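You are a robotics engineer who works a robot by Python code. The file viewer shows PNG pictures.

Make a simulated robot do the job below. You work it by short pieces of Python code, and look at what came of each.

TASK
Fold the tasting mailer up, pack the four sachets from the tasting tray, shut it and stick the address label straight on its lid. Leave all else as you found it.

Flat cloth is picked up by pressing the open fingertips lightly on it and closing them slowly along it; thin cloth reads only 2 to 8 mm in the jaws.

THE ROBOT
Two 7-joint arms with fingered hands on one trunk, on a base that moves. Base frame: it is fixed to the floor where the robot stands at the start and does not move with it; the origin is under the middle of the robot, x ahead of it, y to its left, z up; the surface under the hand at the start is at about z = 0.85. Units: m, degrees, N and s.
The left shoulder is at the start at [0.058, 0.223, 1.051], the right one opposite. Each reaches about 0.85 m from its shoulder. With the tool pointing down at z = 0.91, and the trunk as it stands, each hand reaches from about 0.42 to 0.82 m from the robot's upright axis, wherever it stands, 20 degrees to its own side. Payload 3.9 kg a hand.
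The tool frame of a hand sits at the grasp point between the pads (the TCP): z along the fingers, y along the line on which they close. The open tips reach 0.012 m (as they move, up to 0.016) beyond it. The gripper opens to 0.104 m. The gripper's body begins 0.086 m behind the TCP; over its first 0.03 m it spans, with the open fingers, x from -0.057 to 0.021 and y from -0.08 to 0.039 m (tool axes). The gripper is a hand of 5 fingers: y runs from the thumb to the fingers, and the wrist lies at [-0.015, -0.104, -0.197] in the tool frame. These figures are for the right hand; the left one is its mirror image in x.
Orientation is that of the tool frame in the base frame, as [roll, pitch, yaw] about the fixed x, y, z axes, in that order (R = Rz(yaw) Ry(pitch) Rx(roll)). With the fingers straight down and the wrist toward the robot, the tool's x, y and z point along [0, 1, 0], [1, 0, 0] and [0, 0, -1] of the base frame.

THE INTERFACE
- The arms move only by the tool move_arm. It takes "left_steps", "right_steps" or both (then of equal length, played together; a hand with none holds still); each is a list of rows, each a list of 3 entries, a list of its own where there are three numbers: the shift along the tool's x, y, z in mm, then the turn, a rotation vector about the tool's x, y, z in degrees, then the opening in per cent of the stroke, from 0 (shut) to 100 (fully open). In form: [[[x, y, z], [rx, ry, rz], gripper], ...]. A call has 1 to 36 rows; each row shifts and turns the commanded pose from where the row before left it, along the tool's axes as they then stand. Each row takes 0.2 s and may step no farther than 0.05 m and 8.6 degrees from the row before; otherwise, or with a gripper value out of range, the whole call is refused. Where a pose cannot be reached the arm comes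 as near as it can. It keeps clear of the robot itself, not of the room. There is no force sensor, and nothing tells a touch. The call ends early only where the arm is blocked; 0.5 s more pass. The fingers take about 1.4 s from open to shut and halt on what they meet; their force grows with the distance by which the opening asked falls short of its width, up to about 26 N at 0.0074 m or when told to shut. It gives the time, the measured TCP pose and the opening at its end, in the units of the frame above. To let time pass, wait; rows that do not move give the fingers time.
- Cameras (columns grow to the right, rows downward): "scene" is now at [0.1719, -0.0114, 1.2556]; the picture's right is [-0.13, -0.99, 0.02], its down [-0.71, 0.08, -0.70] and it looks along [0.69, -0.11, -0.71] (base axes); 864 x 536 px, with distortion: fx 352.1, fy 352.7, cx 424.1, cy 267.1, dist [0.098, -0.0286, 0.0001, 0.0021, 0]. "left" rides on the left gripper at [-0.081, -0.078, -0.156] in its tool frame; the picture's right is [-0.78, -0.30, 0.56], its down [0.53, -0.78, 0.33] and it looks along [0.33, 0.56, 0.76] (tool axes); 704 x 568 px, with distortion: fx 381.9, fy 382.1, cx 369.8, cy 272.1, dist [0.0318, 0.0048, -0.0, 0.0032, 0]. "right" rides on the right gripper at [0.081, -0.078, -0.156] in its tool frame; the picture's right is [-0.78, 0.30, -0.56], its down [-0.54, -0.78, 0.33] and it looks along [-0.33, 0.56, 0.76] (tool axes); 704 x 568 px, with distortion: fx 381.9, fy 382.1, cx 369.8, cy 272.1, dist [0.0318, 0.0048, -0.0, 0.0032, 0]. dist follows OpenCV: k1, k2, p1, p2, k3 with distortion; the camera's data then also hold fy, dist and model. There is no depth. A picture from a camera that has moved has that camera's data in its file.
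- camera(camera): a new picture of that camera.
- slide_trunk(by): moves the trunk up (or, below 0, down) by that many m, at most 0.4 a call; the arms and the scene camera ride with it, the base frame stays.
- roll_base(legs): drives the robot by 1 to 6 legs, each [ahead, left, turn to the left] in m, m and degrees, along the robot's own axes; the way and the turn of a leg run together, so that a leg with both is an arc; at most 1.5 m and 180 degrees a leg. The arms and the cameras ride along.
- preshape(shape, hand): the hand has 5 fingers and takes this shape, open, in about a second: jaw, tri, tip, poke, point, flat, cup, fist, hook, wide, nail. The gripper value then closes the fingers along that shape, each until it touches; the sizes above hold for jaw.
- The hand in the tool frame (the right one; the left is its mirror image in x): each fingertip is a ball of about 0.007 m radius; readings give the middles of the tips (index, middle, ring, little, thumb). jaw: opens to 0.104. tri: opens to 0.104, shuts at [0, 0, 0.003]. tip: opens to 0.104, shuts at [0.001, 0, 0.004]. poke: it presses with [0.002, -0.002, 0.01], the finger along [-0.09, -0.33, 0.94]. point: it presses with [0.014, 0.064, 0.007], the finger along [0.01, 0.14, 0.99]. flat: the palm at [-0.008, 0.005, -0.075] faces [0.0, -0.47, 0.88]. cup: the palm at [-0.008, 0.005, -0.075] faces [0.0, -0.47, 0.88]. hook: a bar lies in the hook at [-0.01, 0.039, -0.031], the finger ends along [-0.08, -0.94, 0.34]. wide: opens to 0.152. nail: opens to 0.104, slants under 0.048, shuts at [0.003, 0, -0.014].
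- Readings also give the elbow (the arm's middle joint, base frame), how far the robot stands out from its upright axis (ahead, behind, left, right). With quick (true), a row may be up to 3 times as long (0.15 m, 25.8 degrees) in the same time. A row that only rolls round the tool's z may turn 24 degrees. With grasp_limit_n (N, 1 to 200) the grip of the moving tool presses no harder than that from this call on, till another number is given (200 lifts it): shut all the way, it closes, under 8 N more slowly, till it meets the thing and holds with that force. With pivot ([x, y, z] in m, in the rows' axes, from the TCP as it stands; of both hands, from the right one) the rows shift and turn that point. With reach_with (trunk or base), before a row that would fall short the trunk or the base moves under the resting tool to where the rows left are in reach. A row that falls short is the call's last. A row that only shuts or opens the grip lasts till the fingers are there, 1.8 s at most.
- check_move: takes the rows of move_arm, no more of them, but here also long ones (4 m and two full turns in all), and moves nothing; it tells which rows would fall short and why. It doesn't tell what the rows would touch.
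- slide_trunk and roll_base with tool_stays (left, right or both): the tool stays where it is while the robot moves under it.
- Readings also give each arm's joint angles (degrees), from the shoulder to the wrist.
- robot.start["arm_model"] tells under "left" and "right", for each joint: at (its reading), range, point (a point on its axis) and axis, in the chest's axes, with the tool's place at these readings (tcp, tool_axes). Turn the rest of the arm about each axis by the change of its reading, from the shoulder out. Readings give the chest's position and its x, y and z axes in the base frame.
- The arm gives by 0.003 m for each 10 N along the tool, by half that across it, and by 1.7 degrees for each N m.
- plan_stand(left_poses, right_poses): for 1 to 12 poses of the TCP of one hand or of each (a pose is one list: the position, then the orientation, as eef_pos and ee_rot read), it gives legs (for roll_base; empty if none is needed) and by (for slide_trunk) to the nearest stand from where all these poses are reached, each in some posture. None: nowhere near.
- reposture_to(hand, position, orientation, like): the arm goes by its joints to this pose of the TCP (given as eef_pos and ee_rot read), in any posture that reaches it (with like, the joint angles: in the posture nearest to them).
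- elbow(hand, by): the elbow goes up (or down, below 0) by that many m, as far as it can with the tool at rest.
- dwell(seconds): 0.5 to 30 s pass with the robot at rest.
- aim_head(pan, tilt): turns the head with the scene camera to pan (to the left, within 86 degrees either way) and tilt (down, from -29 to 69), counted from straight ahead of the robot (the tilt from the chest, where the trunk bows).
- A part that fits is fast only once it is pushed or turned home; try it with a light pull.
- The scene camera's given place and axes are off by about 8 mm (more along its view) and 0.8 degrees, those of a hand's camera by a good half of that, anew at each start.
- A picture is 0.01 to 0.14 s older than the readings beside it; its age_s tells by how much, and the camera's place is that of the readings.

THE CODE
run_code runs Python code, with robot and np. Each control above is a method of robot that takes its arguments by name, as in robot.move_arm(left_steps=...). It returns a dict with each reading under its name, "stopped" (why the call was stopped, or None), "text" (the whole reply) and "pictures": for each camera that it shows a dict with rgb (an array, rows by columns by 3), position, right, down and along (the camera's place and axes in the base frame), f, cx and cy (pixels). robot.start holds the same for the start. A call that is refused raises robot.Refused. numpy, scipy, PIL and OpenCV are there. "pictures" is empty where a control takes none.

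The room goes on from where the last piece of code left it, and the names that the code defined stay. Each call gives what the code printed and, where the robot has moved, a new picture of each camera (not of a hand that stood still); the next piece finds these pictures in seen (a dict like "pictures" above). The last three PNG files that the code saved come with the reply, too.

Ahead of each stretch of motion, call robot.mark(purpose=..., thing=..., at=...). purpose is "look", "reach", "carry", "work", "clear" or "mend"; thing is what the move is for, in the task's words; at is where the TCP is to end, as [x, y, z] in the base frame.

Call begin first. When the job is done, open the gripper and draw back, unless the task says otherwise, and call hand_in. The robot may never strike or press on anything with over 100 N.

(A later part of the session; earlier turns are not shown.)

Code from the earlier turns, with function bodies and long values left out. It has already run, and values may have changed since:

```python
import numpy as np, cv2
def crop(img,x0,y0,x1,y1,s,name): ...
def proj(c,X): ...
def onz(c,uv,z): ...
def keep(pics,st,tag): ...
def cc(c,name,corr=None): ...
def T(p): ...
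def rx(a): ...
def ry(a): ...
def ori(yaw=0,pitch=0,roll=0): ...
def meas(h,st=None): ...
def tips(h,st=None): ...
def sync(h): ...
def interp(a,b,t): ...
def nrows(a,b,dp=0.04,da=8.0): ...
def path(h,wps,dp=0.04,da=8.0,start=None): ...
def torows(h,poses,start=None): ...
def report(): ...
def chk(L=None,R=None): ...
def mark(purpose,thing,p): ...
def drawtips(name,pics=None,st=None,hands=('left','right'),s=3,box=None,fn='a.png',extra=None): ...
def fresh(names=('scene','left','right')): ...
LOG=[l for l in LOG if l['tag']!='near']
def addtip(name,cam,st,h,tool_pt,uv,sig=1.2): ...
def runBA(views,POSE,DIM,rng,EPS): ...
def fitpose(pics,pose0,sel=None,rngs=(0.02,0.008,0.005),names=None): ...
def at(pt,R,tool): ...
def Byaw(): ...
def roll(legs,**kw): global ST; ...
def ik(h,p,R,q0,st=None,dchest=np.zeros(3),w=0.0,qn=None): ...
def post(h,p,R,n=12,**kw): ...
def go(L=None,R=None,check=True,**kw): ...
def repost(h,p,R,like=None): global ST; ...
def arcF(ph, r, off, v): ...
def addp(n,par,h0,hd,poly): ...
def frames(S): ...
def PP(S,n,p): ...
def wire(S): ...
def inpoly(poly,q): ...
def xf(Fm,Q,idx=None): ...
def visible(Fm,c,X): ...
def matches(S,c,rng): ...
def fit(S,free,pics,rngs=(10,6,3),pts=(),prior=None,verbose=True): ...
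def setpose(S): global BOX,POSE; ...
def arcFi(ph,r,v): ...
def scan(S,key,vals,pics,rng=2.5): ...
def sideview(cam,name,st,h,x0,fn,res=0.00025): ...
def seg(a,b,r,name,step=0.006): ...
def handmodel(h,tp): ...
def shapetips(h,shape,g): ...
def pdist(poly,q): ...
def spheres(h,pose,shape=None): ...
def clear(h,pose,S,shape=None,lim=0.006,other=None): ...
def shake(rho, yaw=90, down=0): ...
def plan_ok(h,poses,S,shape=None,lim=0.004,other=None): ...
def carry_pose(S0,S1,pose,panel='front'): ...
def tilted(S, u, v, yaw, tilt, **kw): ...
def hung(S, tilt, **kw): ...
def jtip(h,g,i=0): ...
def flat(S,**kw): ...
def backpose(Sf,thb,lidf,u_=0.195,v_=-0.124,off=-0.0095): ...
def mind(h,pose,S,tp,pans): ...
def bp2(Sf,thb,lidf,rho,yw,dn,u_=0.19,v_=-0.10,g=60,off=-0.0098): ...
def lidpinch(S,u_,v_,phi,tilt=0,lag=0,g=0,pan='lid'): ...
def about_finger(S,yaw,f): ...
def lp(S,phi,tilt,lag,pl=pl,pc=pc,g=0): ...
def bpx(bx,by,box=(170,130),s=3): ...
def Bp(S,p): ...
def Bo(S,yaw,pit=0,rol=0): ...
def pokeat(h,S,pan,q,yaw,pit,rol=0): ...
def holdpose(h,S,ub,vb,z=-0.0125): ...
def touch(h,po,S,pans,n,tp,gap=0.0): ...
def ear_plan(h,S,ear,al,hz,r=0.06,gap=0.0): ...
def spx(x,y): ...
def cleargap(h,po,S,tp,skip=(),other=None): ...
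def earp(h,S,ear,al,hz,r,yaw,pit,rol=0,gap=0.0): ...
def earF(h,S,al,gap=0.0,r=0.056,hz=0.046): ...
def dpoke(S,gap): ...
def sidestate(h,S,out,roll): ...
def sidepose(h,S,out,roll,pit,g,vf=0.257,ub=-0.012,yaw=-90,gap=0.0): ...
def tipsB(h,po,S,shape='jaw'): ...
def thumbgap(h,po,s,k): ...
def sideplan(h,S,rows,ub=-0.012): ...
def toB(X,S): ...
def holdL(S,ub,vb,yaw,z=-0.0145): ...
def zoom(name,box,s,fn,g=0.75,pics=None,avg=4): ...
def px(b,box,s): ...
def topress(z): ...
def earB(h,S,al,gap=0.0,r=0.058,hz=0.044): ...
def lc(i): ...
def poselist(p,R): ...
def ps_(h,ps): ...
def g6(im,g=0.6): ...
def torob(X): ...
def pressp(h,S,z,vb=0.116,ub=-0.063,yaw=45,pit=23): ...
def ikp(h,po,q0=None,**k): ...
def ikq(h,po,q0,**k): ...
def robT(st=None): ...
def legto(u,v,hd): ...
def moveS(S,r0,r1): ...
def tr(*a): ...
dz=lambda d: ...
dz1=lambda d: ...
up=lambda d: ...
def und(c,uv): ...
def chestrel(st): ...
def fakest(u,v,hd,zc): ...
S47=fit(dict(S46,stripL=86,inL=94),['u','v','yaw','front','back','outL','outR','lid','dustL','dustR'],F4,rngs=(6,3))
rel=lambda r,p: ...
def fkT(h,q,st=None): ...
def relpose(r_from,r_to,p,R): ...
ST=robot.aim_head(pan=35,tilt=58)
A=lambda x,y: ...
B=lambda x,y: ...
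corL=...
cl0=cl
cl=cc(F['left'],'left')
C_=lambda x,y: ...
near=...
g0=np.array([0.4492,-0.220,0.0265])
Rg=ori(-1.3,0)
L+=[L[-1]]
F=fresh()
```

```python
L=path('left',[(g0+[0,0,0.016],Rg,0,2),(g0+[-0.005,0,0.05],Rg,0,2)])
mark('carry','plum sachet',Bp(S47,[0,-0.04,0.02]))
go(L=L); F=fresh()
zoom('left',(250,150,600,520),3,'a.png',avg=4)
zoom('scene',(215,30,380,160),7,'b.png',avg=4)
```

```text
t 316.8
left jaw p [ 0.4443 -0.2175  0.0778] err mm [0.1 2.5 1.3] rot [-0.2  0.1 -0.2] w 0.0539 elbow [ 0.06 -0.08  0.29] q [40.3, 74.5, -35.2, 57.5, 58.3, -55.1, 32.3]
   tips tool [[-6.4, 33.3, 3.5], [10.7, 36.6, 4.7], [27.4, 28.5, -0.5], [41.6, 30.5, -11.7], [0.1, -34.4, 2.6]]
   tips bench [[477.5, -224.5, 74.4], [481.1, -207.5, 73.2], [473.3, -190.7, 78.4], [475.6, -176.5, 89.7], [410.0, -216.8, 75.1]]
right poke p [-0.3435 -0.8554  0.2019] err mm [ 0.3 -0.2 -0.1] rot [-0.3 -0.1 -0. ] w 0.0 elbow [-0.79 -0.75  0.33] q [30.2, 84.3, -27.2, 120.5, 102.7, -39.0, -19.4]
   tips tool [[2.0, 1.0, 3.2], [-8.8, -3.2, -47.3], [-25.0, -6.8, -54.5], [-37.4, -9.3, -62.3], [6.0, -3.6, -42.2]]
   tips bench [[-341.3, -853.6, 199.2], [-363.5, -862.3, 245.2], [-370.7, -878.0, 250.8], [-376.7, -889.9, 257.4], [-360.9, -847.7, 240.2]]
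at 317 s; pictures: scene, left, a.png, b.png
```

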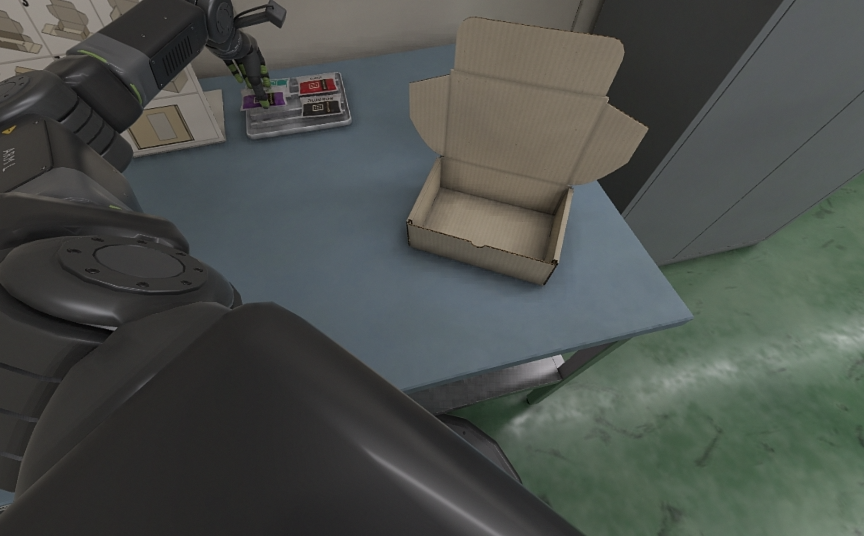

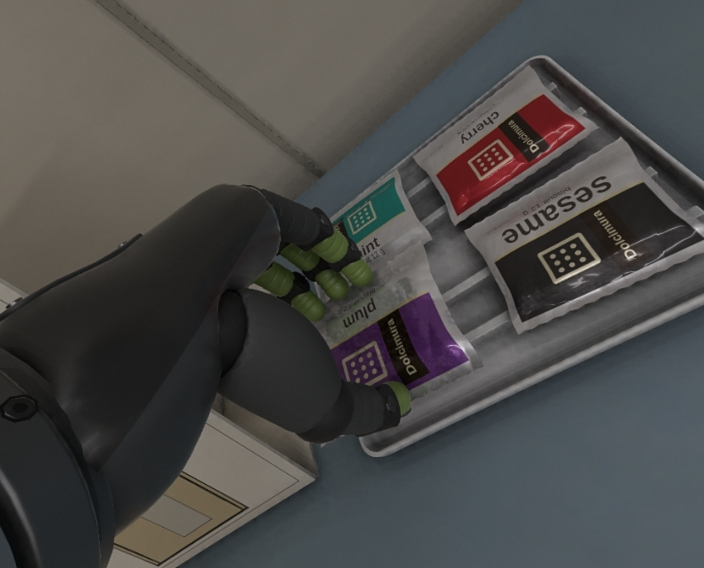

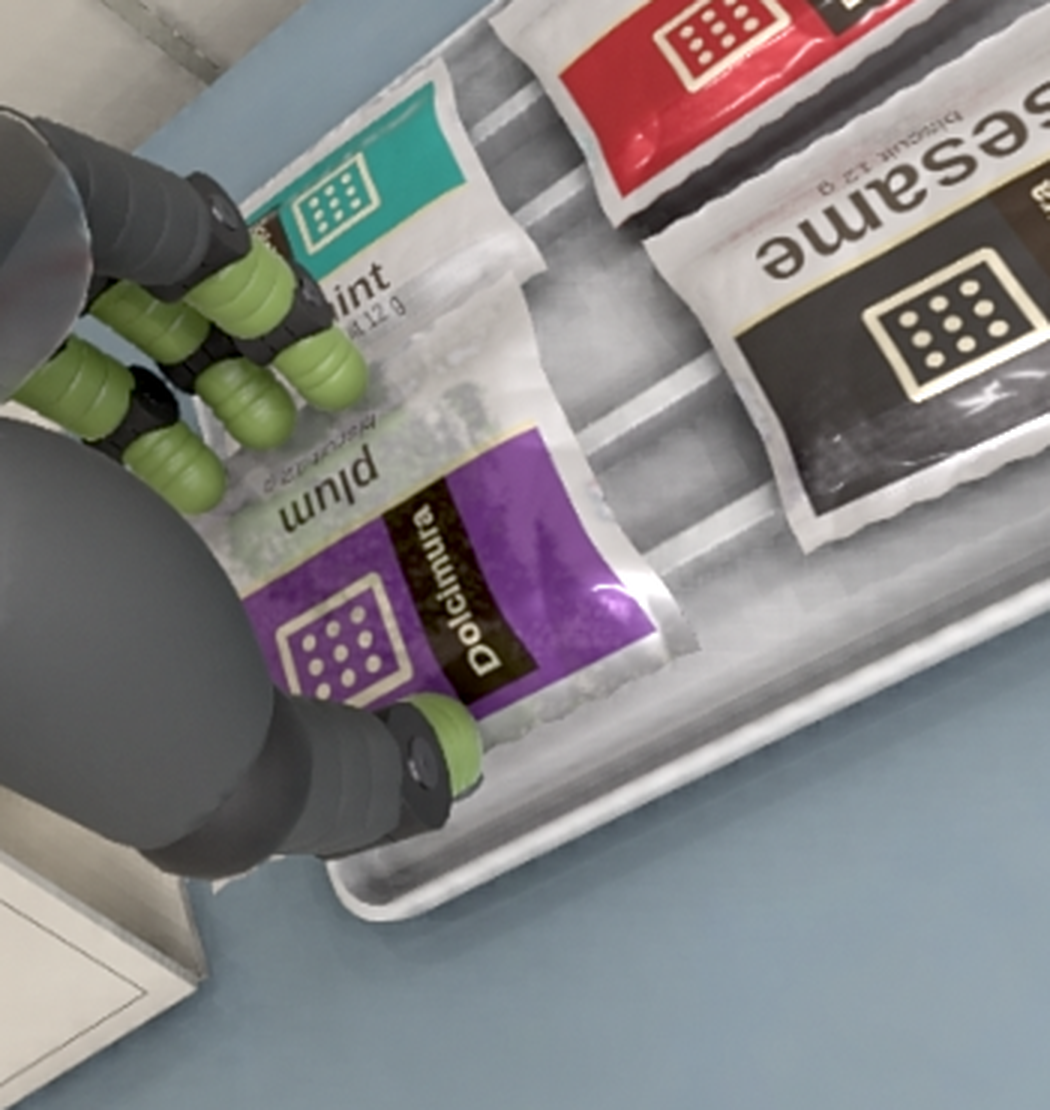

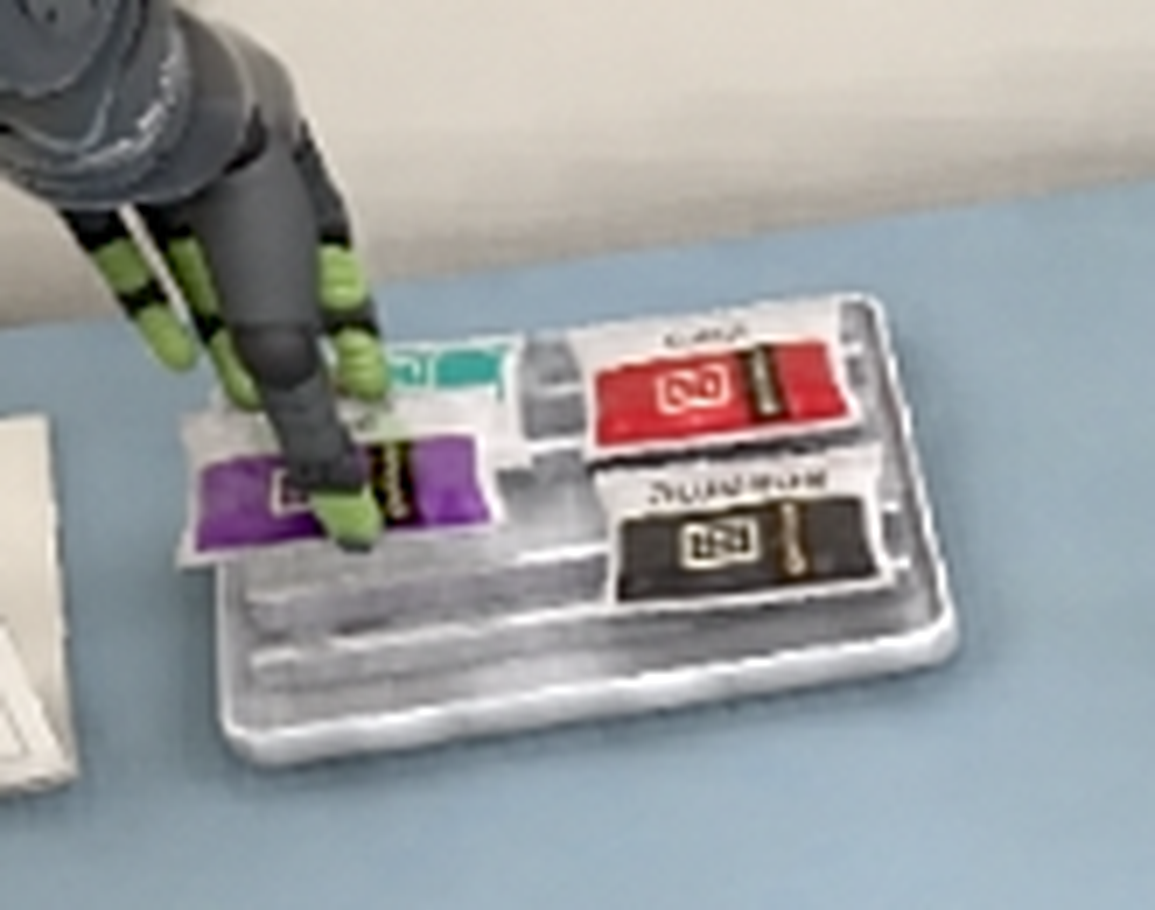

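```python
r=robot.camera(camera='left'); print({k:r[k] for k in r if k in('time_s','left_gripper_width','left_fingertips')}, r['text'][:200])
F=fresh(); S48=fit(S47,['u','v','yaw','lid','dustL','dustR','back','front'],{'scene':F['scene']},rngs=(6,3)); print(S47['u'],S47['v'],S47['yaw'])
cl=cc(F['left'],'left'); pT,RT_=meas('left')[:2]
for k,uv in {'NR':C_(700,650),'NL':C_(213,892),'FR':C_(520,280)}.items():
    print(k,[(((T(onz(cl,uv,0.85+pT[2]+dzz))[0]-pT)@RT_)*1000).round(1).tolist() for dzz in (-0.004,-0.008)])
def carrypath(start,S,vb,zb,ub=0.0,yaw=-90,pit=3):
    pl=Bp(S,[ub,vb,zb]); Rp_=Bo(S,yaw,pit)
    return [(np.array([0.30,-0.27,0.125]),ori(-28,8),0),(np.array([0.16,-0.36,0.135]),ori(-72,8),0),(Bp(S,[ub-0.012,vb+0.075,0.125]),Bo(S,yaw+12,5),0),(Bp(S,[ub,vb+0.008,0.105]),Rp_,0),(pl+[0,0,0.035],Rp_,0)]
L=path('left',carrypath(None,S47,-0.040,0.02),dp=0.045)
q=np.array(ST['left_joint angles'])
for p in L:
    q,e,el,wr,m=ikq('left',p,q); print(p[0].round(3),cleargap('left',[p[0],p[1],55],S47,'jaw'),q.round(),round(e),el.round(2))
chk(L=L)
```

```text
{} taken
([('scene', 416, 0.46)], [])
{'u': (0.0317, 0.3), 'v': (-0.5788, 0.2), 'yaw': (-34.4, 0.1), 'lid': (1.3, 1.7), 'dustL': (4.1, 1.6), 'dustR': (8.7, 2.5), 'back': (86.2, 1.3), 'front': (87.2, 0.4)}
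0.032599470247897715 -0.5785037794018459 -34.818668823997335
NR [[-44.3, -40.6, 3.8], [-43.4, -39.6, 7.8]]
NL [[44.2, -39.1, 3.9], [47.4, -37.9, 8.0]]
FR [[-45.6, 25.9, 4.0], [-44.7, 28.7, 8.0]]
[ 0.408 -0.232  0.089] (181, 'camera|dustL') [ 30.  84. -36.  72.  65. -48.  37.] 0 [ 0.04 -0.04  0.32]
[ 0.372 -0.245  0.101] (167, 'camera|dustL') [ 26.  94. -42.  84.  68. -39.  42.] 0 [ 0.03 -0.02  0.37]
[ 0.336 -0.258  0.113] (165, 'camera|dustL') [ 31. 100. -51.  94.  67. -33.  45.] 0 [ 0.01 -0.01  0.4 ]
[ 0.3   -0.27   0.125] (176, 'camera|dustL') [ 36. 105. -58. 103.  64. -28.  46.] 0 [-0.    0.01  0.42]
[ 0.277 -0.285  0.127] (184, 'palm|dustL') [ 40. 106. -61. 106.  70. -26.  37.] 0 [-0.01  0.01  0.42]
[ 0.253 -0.3    0.128] (155, 'index1|dustL') [ 42. 107. -62. 109.  76. -24.  26.] 0 [-0.01  0.01  0.42]
[ 0.23  -0.315  0.13 ] (127, 'index1|dustL') [ 47. 107. -65. 111.  84. -25.  14.] 0 [-0.02  0.02  0.42]
[ 0.207 -0.33   0.132] (102, 'index1|dustL') [ 52. 106. -69. 114.  91. -26.   3.] 0 [-0.02  0.02  0.41]
[ 0.183 -0.345  0.133] (84, 'index1|dustL') [ 57. 106. -72. 115.  97. -28.  -8.] 0 [-0.02  0.02  0.4 ]
[ 0.16  -0.36   0.135] (74, 'middle1|dustL') [ 60. 104. -73. 117. 102. -31. -16.] 0 [-0.01  0.02  0.39]
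[ 0.14  -0.39   0.133] (50, 'ring1|dustL') [ 55. 100. -67. 118. 102. -33. -18.] 0 [0.   0.01 0.39]
[ 0.121 -0.421  0.132] (37, 'little2|dustL') [ 47.  95. -57. 117. 102. -36. -20.] 0 [ 0.02 -0.01  0.37]
[ 0.101 -0.451  0.13 ] (38, 'little2|dustL') [ 28.  87. -34. 117.  99. -43. -21.] 0 [ 0.04 -0.04  0.34]
[ 0.082 -0.482  0.128] (37, 'thumb3|stripL') [ 33.  77. -34. 115.  95. -53. -22.] 0 [ 0.05 -0.07  0.3 ]
[ 0.062 -0.512  0.127] (34, 'thumb3|stripL') [ 44.  71. -43. 113.  94. -58. -25.] 0 [ 0.07 -0.1   0.28]
[ 0.043 -0.543  0.125] (41, 'little1|lid') [ 53.  65. -51. 110.  95. -60. -28.] 0 [ 0.08 -0.14  0.27]
[ 0.029 -0.574  0.115] (36, 'palm|lid') [ 58.  58. -57. 105.  95. -63. -31.] 0 [ 0.08 -0.18  0.26]
[ 0.014 -0.605  0.105] (22, 'wrist|tuck') [ 62.  51. -61.  99.  96. -65. -36.] 0 [ 0.09 -0.22  0.26]
[ 0.012 -0.608  0.08 ] (20, 'wrist|tuck') [ 58.  50. -60.  98.  93. -63. -37.] 0 [ 0.08 -0.22  0.24]
[ 0.01  -0.611  0.055] (18, 'middle2|inR') [ 55.  48. -59.  97.  91. -62. -39.] 0 [ 0.07 -0.22  0.23]
every row is in reach
left fingertips at the last pose, as now bent (base frame): [[0.308, -0.591, 0.904], [0.316, -0.607, 0.904], [0.331, -0.616, 0.908], [0.338, -0.629, 0.92], [0.368, -0.557, 0.901]]
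at 317 s; pictures: scene
```

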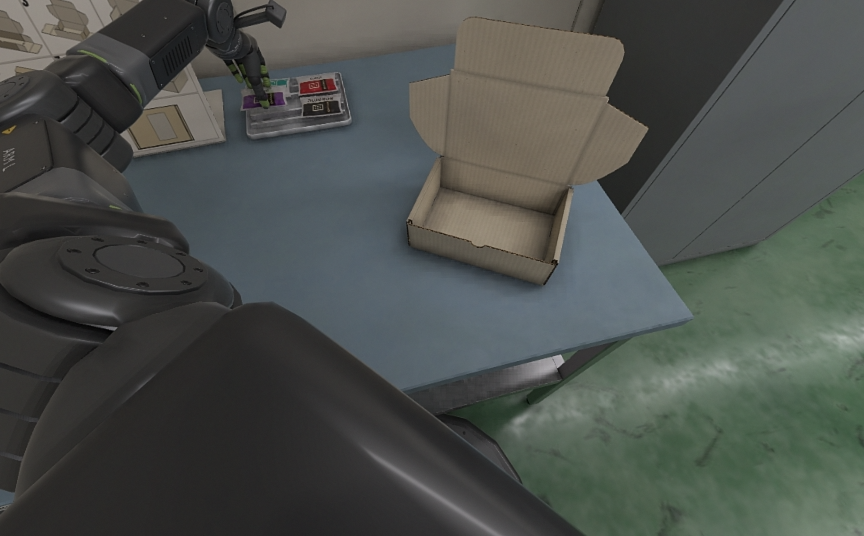

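```python
wps=carrypath(None,S47,-0.040,0.02,ub=-0.002)[:-1]+[(Bp(S47,[-0.002,-0.040,0.04]),Bo(S47,-90,2),0),(Bp(S47,[-0.002,-0.040,0.027]),Bo(S47,-90,1),0,1)]
L=path('left',wps,dp=0.045)
mark('carry','plum sachet',wps[-1][0])
go(L=L); F=fresh(); keep(F,ST,'placePlum')
zoom('left',(200,100,620,520),2,'a.png',avg=4)
zoom('scene',(380,100,620,300),5,'b.png',avg=4)
```

```text
t 322.0
left jaw p [ 0.0096 -0.6101  0.0294] err mm [1.5 0.1 2.4] rot [ 0.1  0.  -0. ] w 0.0522 elbow [ 0.06 -0.22  0.2 ] q [47.7, 44.7, -51.8, 95.9, 84.2, -66.2, -39.2]
   tips tool [[-6.0, 32.0, 4.1], [10.7, 36.6, 4.7], [27.4, 28.5, -0.5], [41.6, 30.5, -11.7], [0.0, -33.8, 3.3]]
   tips bench [[-13.6, -633.0, 25.8], [-2.5, -646.3, 25.3], [15.9, -649.1, 30.3], [26.5, -658.7, 41.6], [28.9, -582.3, 25.6]]
right poke p [-0.3437 -0.8562  0.2014] err mm [ 0.1 -1.  -0.6] rot [-0.3  0.  -0. ] w 0.0 elbow [-0.79 -0.75  0.33] q [30.3, 84.4, -27.2, 120.5, 102.8, -39.1, -19.4]
   tips tool [[2.0, 1.0, 3.2], [-8.8, -3.2, -47.3], [-25.0, -6.8, -54.5], [-37.4, -9.3, -62.3], [6.0, -3.6, -42.2]]
   tips bench [[-341.5, -854.4, 198.7], [-363.7, -863.2, 244.7], [-370.9, -878.9, 250.3], [-377.0, -890.8, 256.8], [-361.1, -848.6, 239.7]]
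at 322 s; pictures: scene, left, a.png, b.png
```

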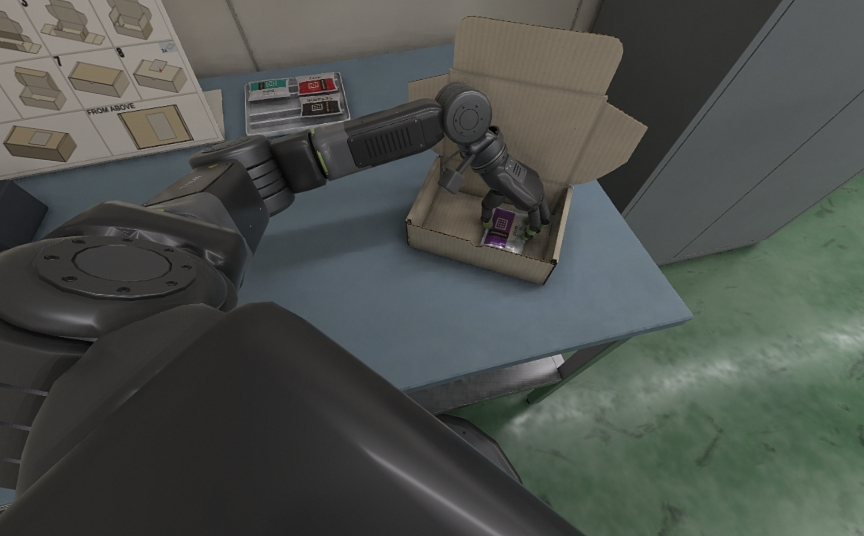

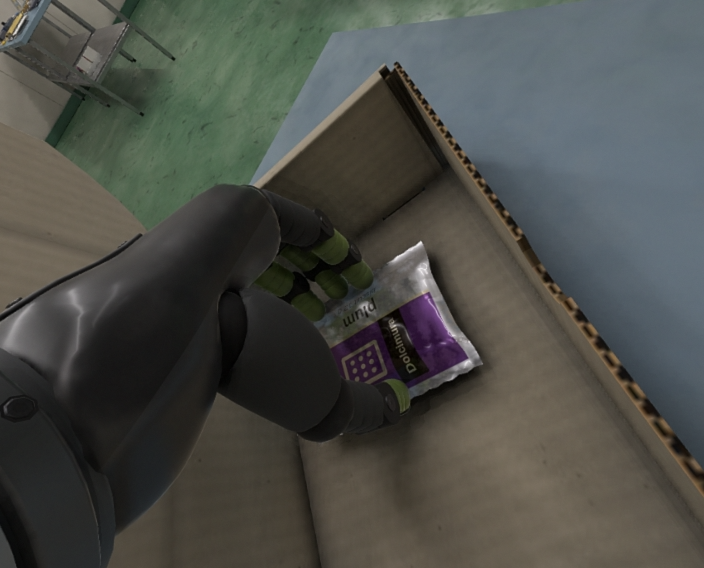

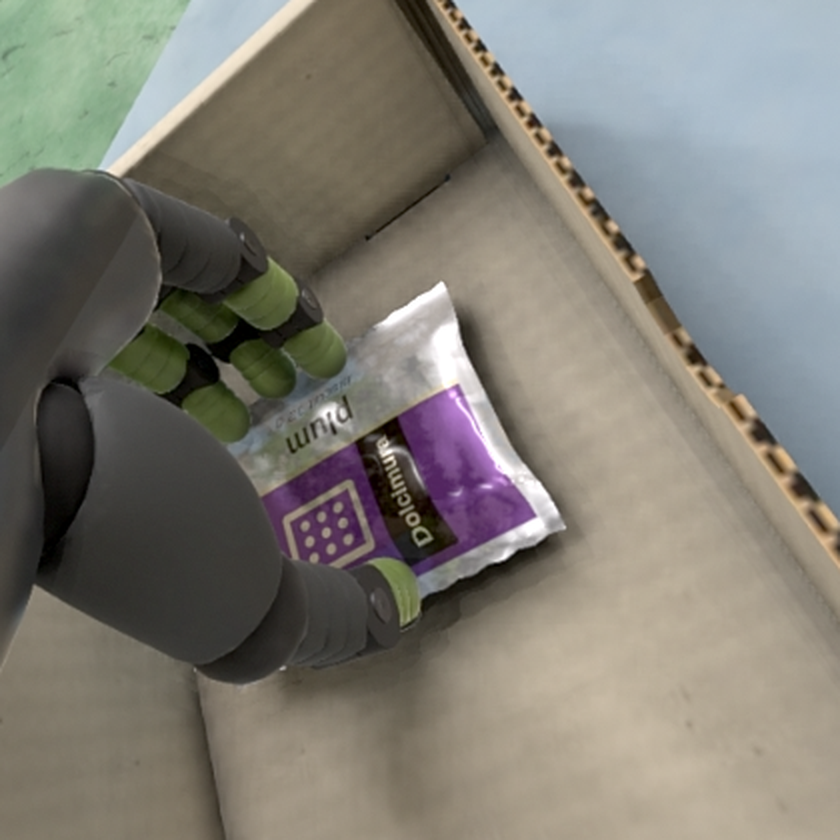

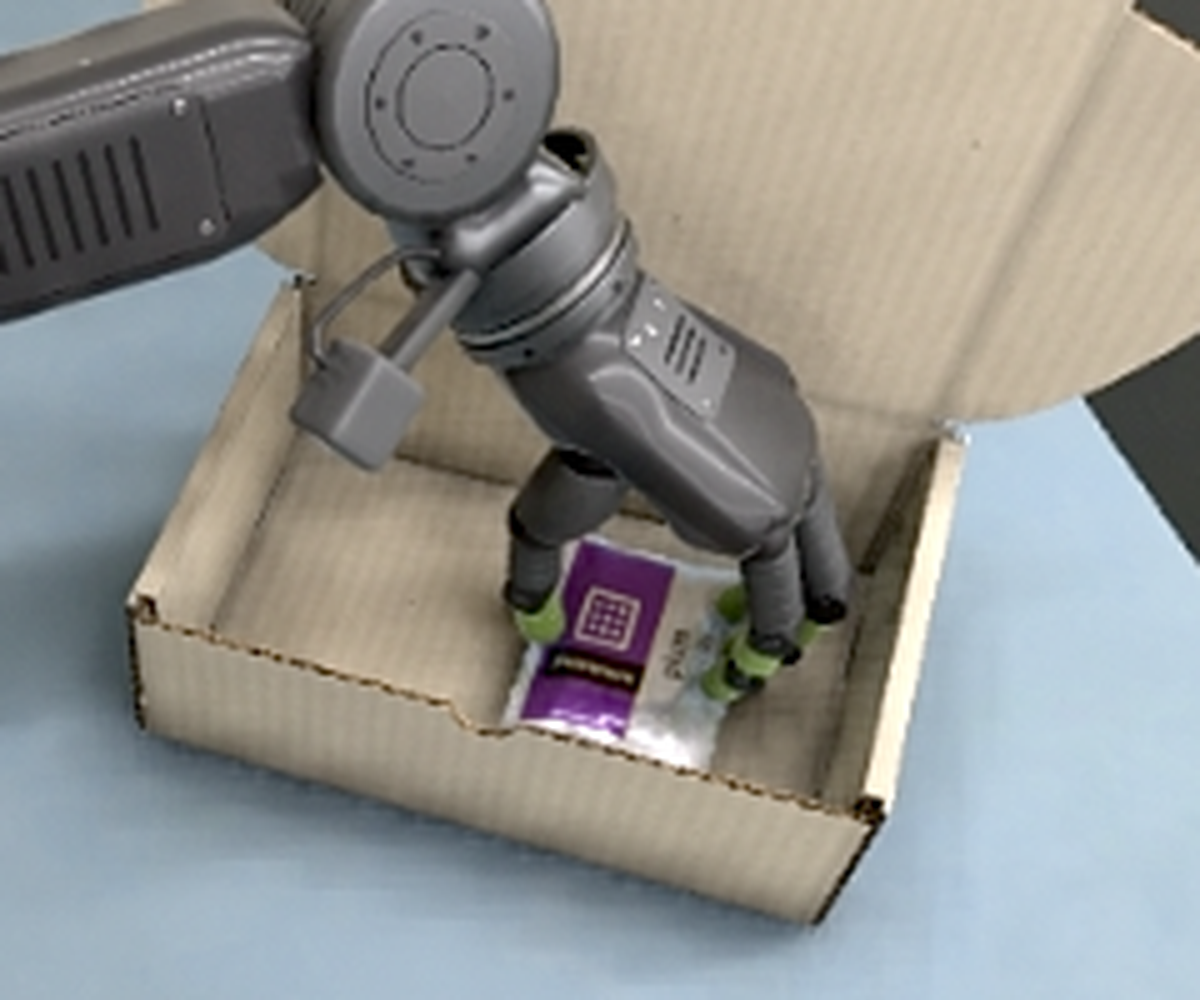

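```python
def release_and_back(S,vb,zb,ub,nxt,Rn,g,gopen=68):
    Rp_=Bo(S,-90,1)
    a=path('left',[(Bp(S,[ub,vb,zb]),Rp_,0,1),(Bp(S,[ub,vb,zb]),Rp_,gopen,1)])
    b=path('left',[(Bp(S,[ub-0.003,vb+0.002,0.105]),Bo(S,-90,3),gopen),(Bp(S,[ub-0.014,vb+0.075,0.125]),Bo(S,-78,5),gopen),(np.array([0.16,-0.36,0.135]),ori(-72,8),g)]+nxt,start=a[-1],dp=0.045)
    return a,b
g1=np.array([0.455,-0.327,0.0245]); R1=ori(-4.3,0)
a,b=release_and_back(S47,-0.040,0.0195,-0.002,[(np.array([0.32,-0.31,0.115]),ori(-28,6),68),(g1+[-0.004,0,0.04],R1,68)],R1,68)
print([cleargap('left',p,S47,'jaw')[0] for p in b])
mark('carry','plum sachet',a[-1][0]); go(L=a,quiet=True)
Fq=fresh()
mark('reach','sesame sachet',g1); go(L=b); F=fresh(); keep(F,ST,'hoverSesame')
zoom('left',(250,150,600,520),3,'a.png',avg=4)
zoom('scene',(380,100,620,300),5,'b.png',avg=4)
```

```text
[15, 27, 41, 44, 32, 39, 38, 36, 46, 70, 74, 89, 112, 139, 146, 131, 112, 107, 118, 144]
t 327.6
left jaw p [ 0.4512 -0.3256  0.065 ] err mm [0.2 1.4 0.5] rot [ 0.2  0.1 -0.3] w 0.072 elbow [ 0.07 -0.17  0.24] q [48.6, 55.8, -23.4, 50.3, 37.7, -63.0, 28.0]
   tips tool [[-5.6, 41.8, 3.9], [10.6, 43.1, 3.8], [27.2, 43.0, 0.3], [43.0, 45.7, -13.0], [0.0, -42.9, 3.2]]
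   tips bench [[492.5, -334.1, 60.9], [494.9, -318.0, 61.1], [496.0, -301.4, 64.6], [499.8, -285.9, 77.9], [408.4, -322.6, 61.9]]
right poke p [-0.3436 -0.857   0.2011] err mm [ 0.2 -1.9 -0.9] rot [0. 0. 0.] w 0.0 elbow [-0.79 -0.75  0.33] q [30.1, 84.3, -27.4, 120.5, 102.6, -38.8, -19.5]
   tips tool [[2.0, 1.0, 3.2], [-8.8, -3.2, -47.3], [-25.0, -6.8, -54.5], [-37.4, -9.3, -62.3], [6.0, -3.6, -42.2]]
   tips bench [[-341.5, -855.2, 198.4], [-363.4, -864.1, 244.5], [-370.6, -879.7, 250.1], [-376.6, -891.6, 256.6], [-360.8, -849.5, 239.5]]
at 328 s; pictures: scene, left, a.png, b.png
```

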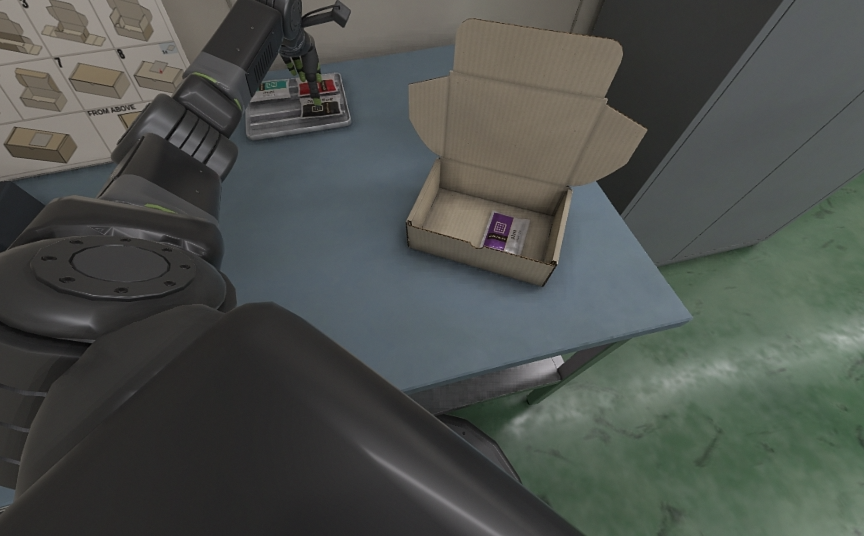

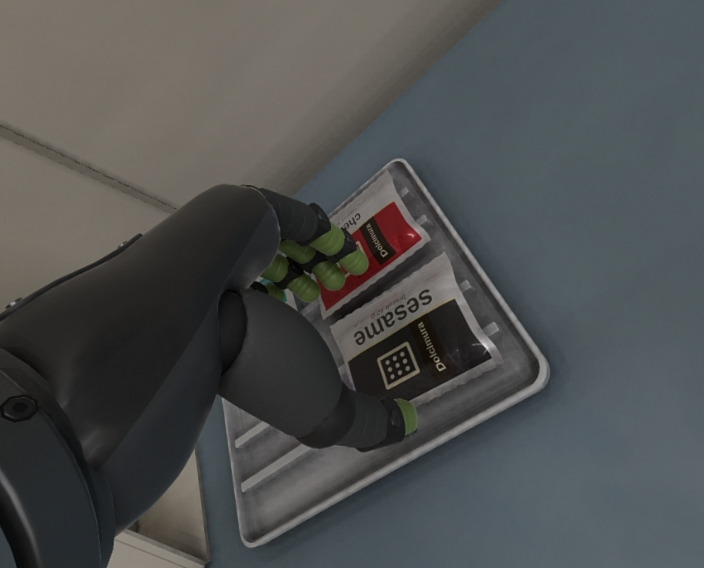

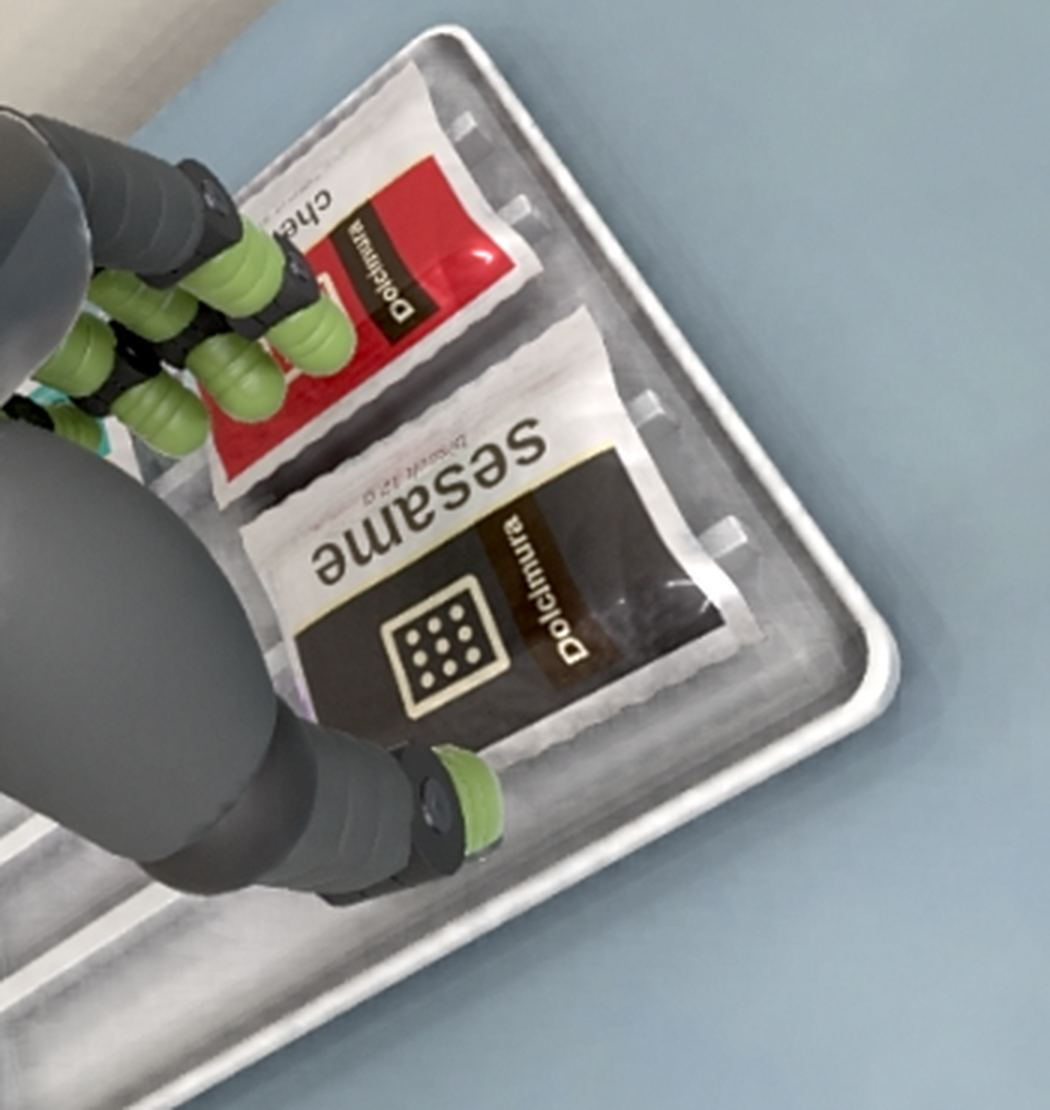

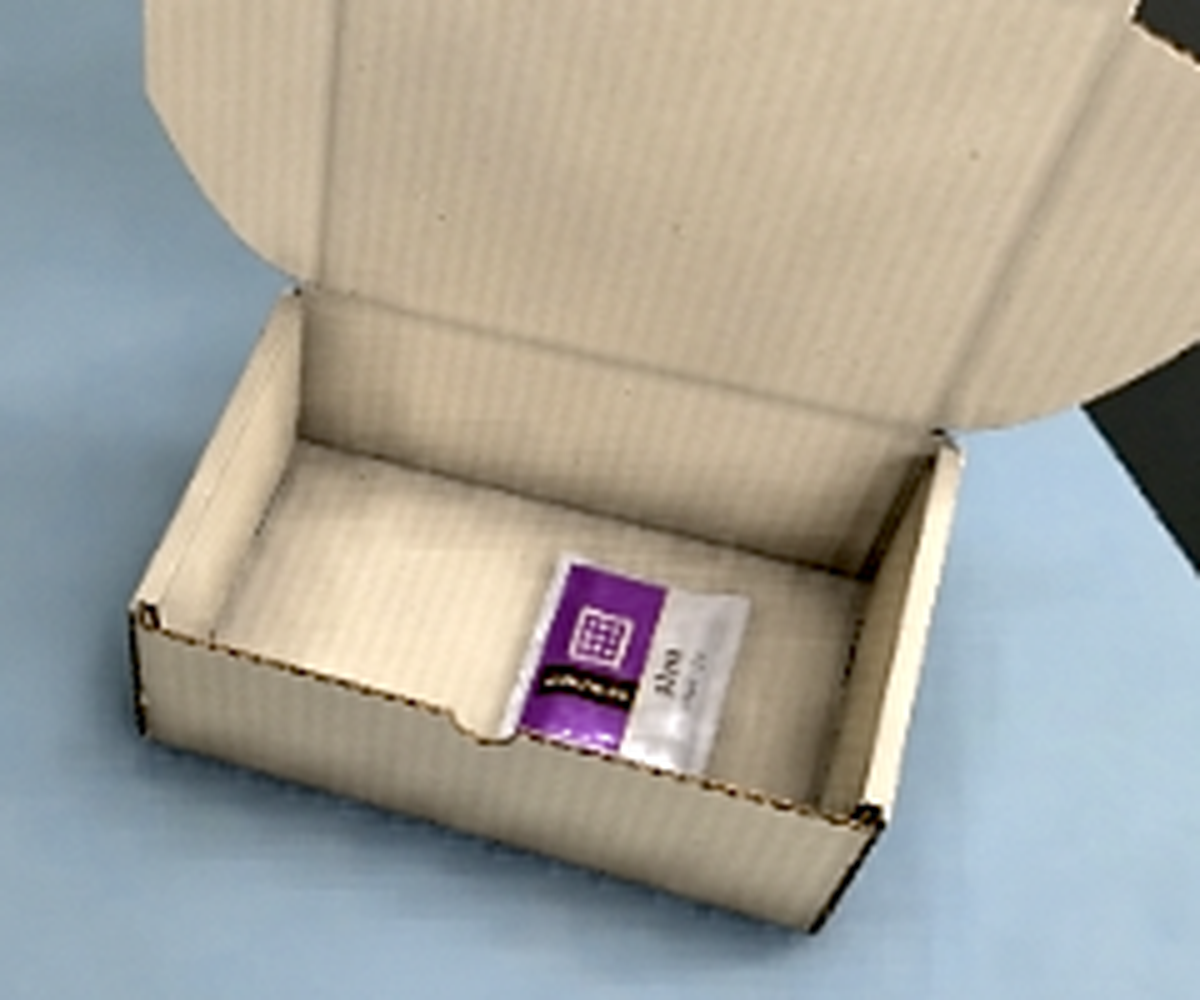

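```python
L=path('left',[(g1+[0,0,0.012],R1,68,1),(g1,R1,68,2)])
go(L=L); F=fresh()
zoom('left',(250,150,600,520),3,'a.png',avg=4)
```

```text
t 329.3
left jaw p [ 0.4557 -0.3258  0.0261] err mm [0.7 1.2 1.6] rot [ 0.1  0.1 -0.2] w 0.0724 elbow [ 0.07 -0.18  0.23] q [47.7, 52.9, -23.7, 44.3, 36.7, -56.9, 26.8]
   tips tool [[-6.1, 42.9, 4.0], [10.6, 43.1, 3.8], [27.2, 43.0, 0.3], [43.0, 45.7, -13.0], [0.8, -44.1, 2.8]]
   tips bench [[498.0, -334.9, 22.0], [499.4, -318.3, 22.2], [500.5, -301.7, 25.8], [504.4, -286.2, 39.1], [411.8, -321.9, 23.4]]
right poke p [-0.3433 -0.857   0.2014] err mm [ 0.5 -1.8 -0.6] rot [0. 0. 0.] w 0.0 elbow [-0.79 -0.75  0.33] q [30.1, 84.3, -27.4, 120.4, 102.6, -38.8, -19.6]
   tips tool [[2.0, 1.0, 3.2], [-8.8, -3.2, -47.3], [-25.0, -6.8, -54.5], [-37.4, -9.3, -62.3], [6.0, -3.6, -42.2]]
   tips bench [[-341.1, -855.2, 198.7], [-363.1, -864.1, 244.8], [-370.3, -879.7, 250.4], [-376.3, -891.6, 256.9], [-360.5, -849.4, 239.8]]
at 329 s; pictures: scene, left, a.png
```

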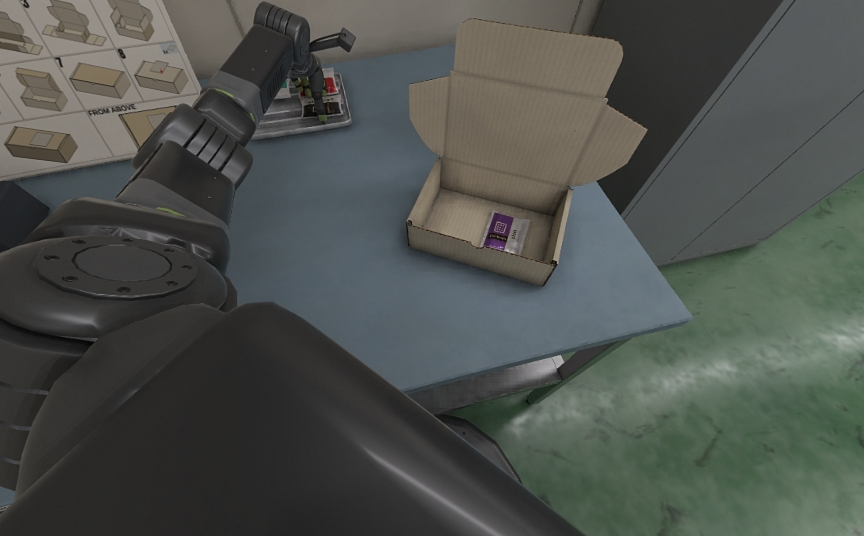

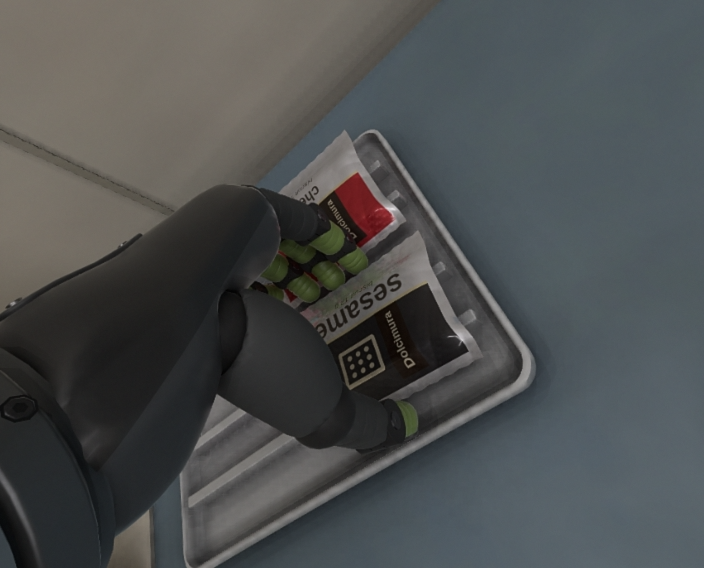

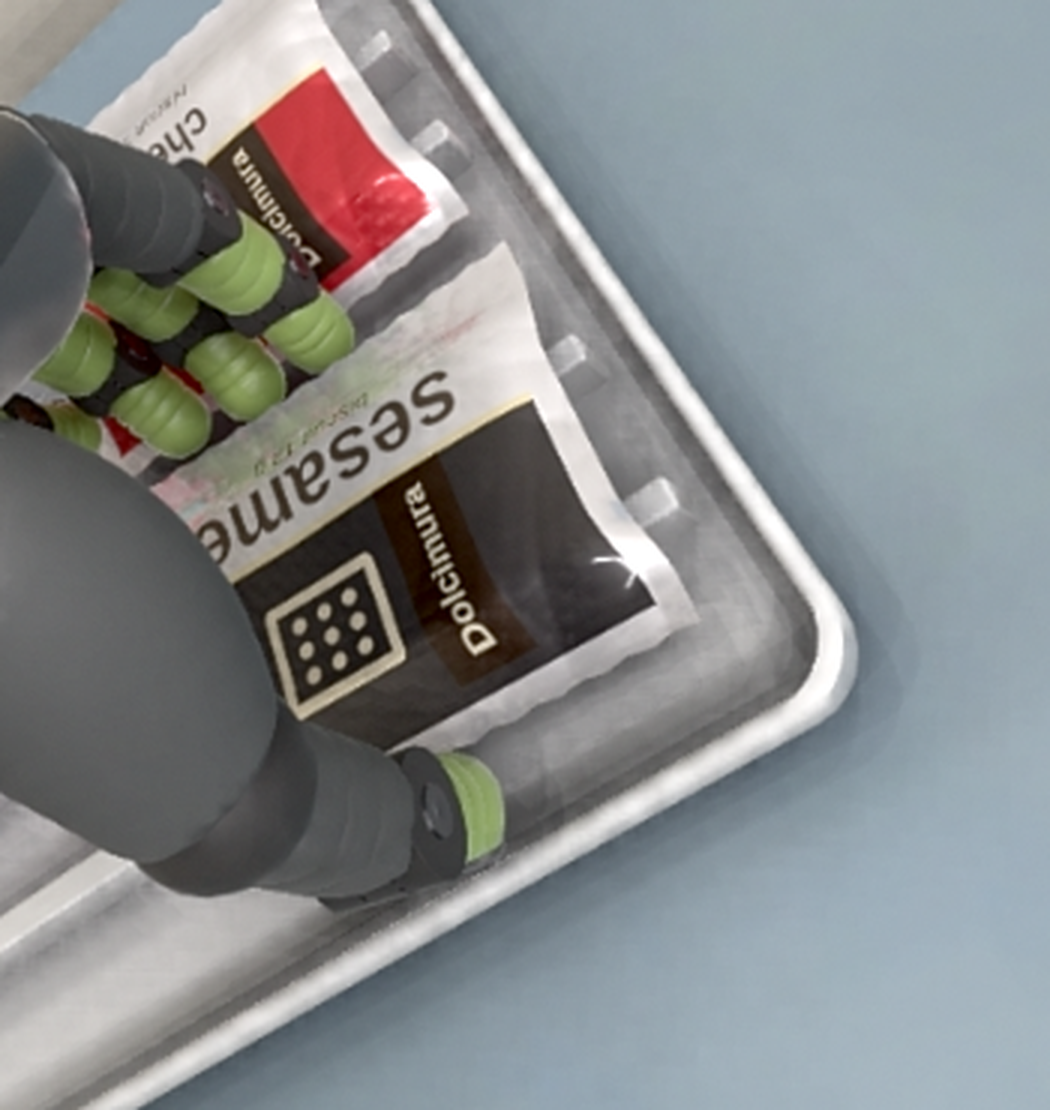

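```python
L=[[g1,R1,0]]*3+path('left',[(g1+[0,0,0.016],R1,0,2),(g1+[-0.005,0,0.05],R1,0,2)],start=[g1,R1,0])
mark('carry','sesame sachet',Bp(S47,[0,0.04,0.02]))
go(L=L,grasp_limit_n=5); F=fresh()
zoom('left',(250,100,600,520),3,'a.png',avg=4)
```

```text
t 331.3
left jaw p [ 0.4502 -0.3249  0.0743] err mm [ 0.2  2.1 -0.2] rot [ 0.1  0.1 -0.2] w 0.041 elbow [ 0.08 -0.17  0.25] q [48.7, 56.1, -22.7, 51.3, 37.2, -64.1, 28.0]
   tips tool [[-5.7, 25.8, 4.1], [10.4, 28.4, 2.8], [26.6, 29.0, -0.5], [41.8, 28.8, -12.0], [0.3, -28.2, 3.6]]
   tips bench [[475.5, -332.4, 70.1], [479.3, -316.5, 71.5], [481.0, -300.4, 74.8], [481.9, -285.3, 86.3], [422.1, -322.6, 70.7]]
right poke p [-0.3434 -0.8569  0.2015] err mm [ 0.4 -1.8 -0.5] rot [0. 0. 0.] w 0.0 elbow [-0.79 -0.75  0.33] q [30.1, 84.3, -27.4, 120.4, 102.6, -38.8, -19.6]
   tips tool [[2.0, 1.0, 3.2], [-8.8, -3.2, -47.3], [-25.0, -6.8, -54.5], [-37.4, -9.3, -62.3], [6.0, -3.6, -42.2]]
   tips bench [[-341.2, -855.1, 198.8], [-363.1, -864.0, 244.9], [-370.3, -879.6, 250.5], [-376.3, -891.5, 257.0], [-360.5, -849.4, 239.9]]
at 333 s; pictures: scene, left, a.png
```

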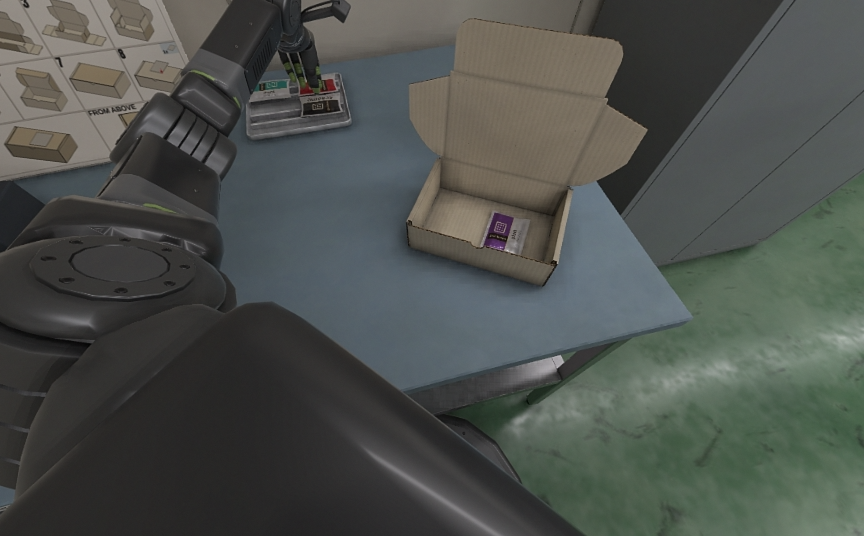

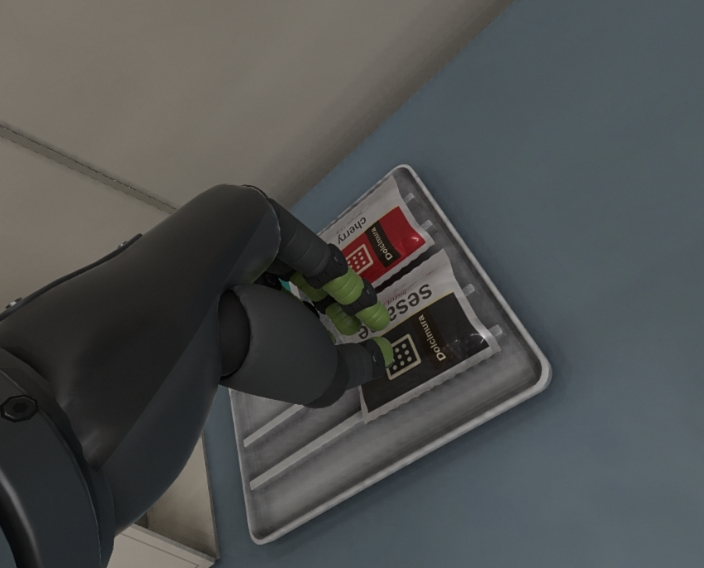

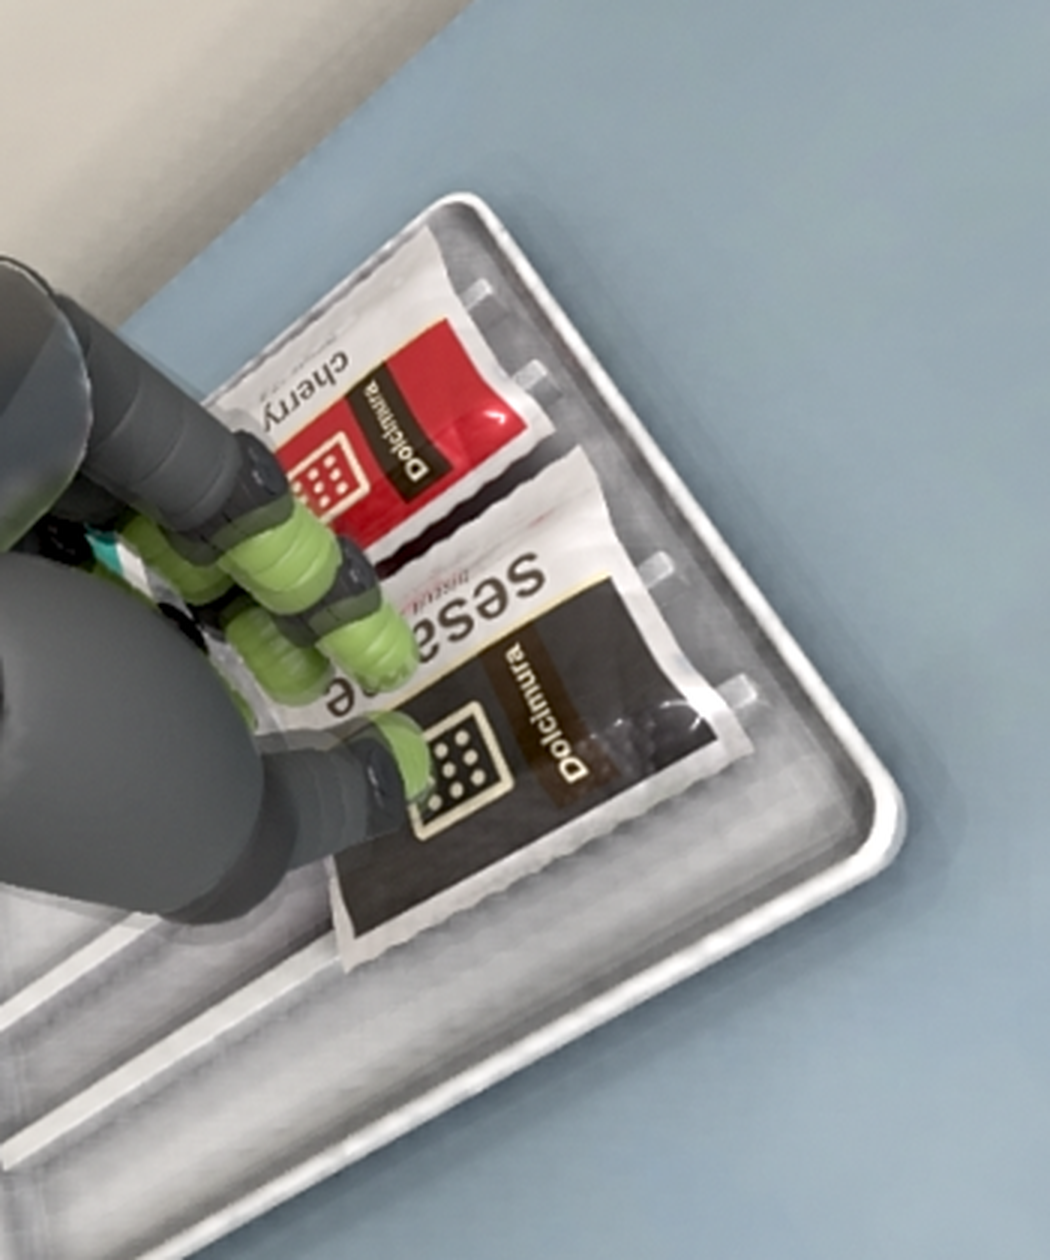

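```python
cl=cc(F['left'],'left'); D_=lambda x,y:(250+x/3-0.5,100+y/3-0.5)
for k,b in {'ses NL':(346,975),'ses NR':(755,752),'ses FR':(578,443),'che NR':(555,428),'che FR':(428,225)}.items(): print(k,T(onz(cl,D_(*b),0.872))[0].round(4)[:2])
cl2=lc(len(LOG)-2) if LOG[-2]['name']=='left' else None
print(LOG[-2]['tag'])
for k,b in {'ses NR':(765,640),'ses FR':(585,305),'ses FL':(240,527),'che NR':(545,268),'che FR':(413,60),'che NL':(220,510)}.items(): print('before',k,T(onz(cl2,C_(*b),0.872))[0].round(4)[:2])
```

```text
ses NL [ 0.4295 -0.2744]
ses NR [ 0.4244 -0.3672]
ses FR [ 0.4977 -0.3714]
che NR [ 0.5043 -0.3691]
che FR [ 0.5766 -0.3701]
hoverSesame
before ses NR [ 0.4159 -0.367 ]
before ses FR [ 0.4888 -0.3729]
before ses FL [ 0.4964 -0.2802]
before che NR [ 0.5019 -0.3702]
before che FR [ 0.5746 -0.3707]
before che NL [ 0.5035 -0.2767]
at 333 s; pictures: none, as the robot has not moved
```

```python
iP=[i for i,e in enumerate(LOG) if e['tag']=='placePlum']; print([(i,LOG[i]['name']) for i in iP])
eL=[i for i in iP if LOG[i]['name']=='left'][0]; eS=[i for i in iP if LOG[i]['name']=='scene'][0]
crop(g6(lc(eL)['rgb'],0.7),270,220,500,450,5,'a.png'); crop(g6(lc(eS)['rgb'],0.7),465,180,560,265,12,'b.png')
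```

```text
[(66, 'scene'), (67, 'left'), (68, 'right')]
at 333 s; pictures: a.png, b.png
```

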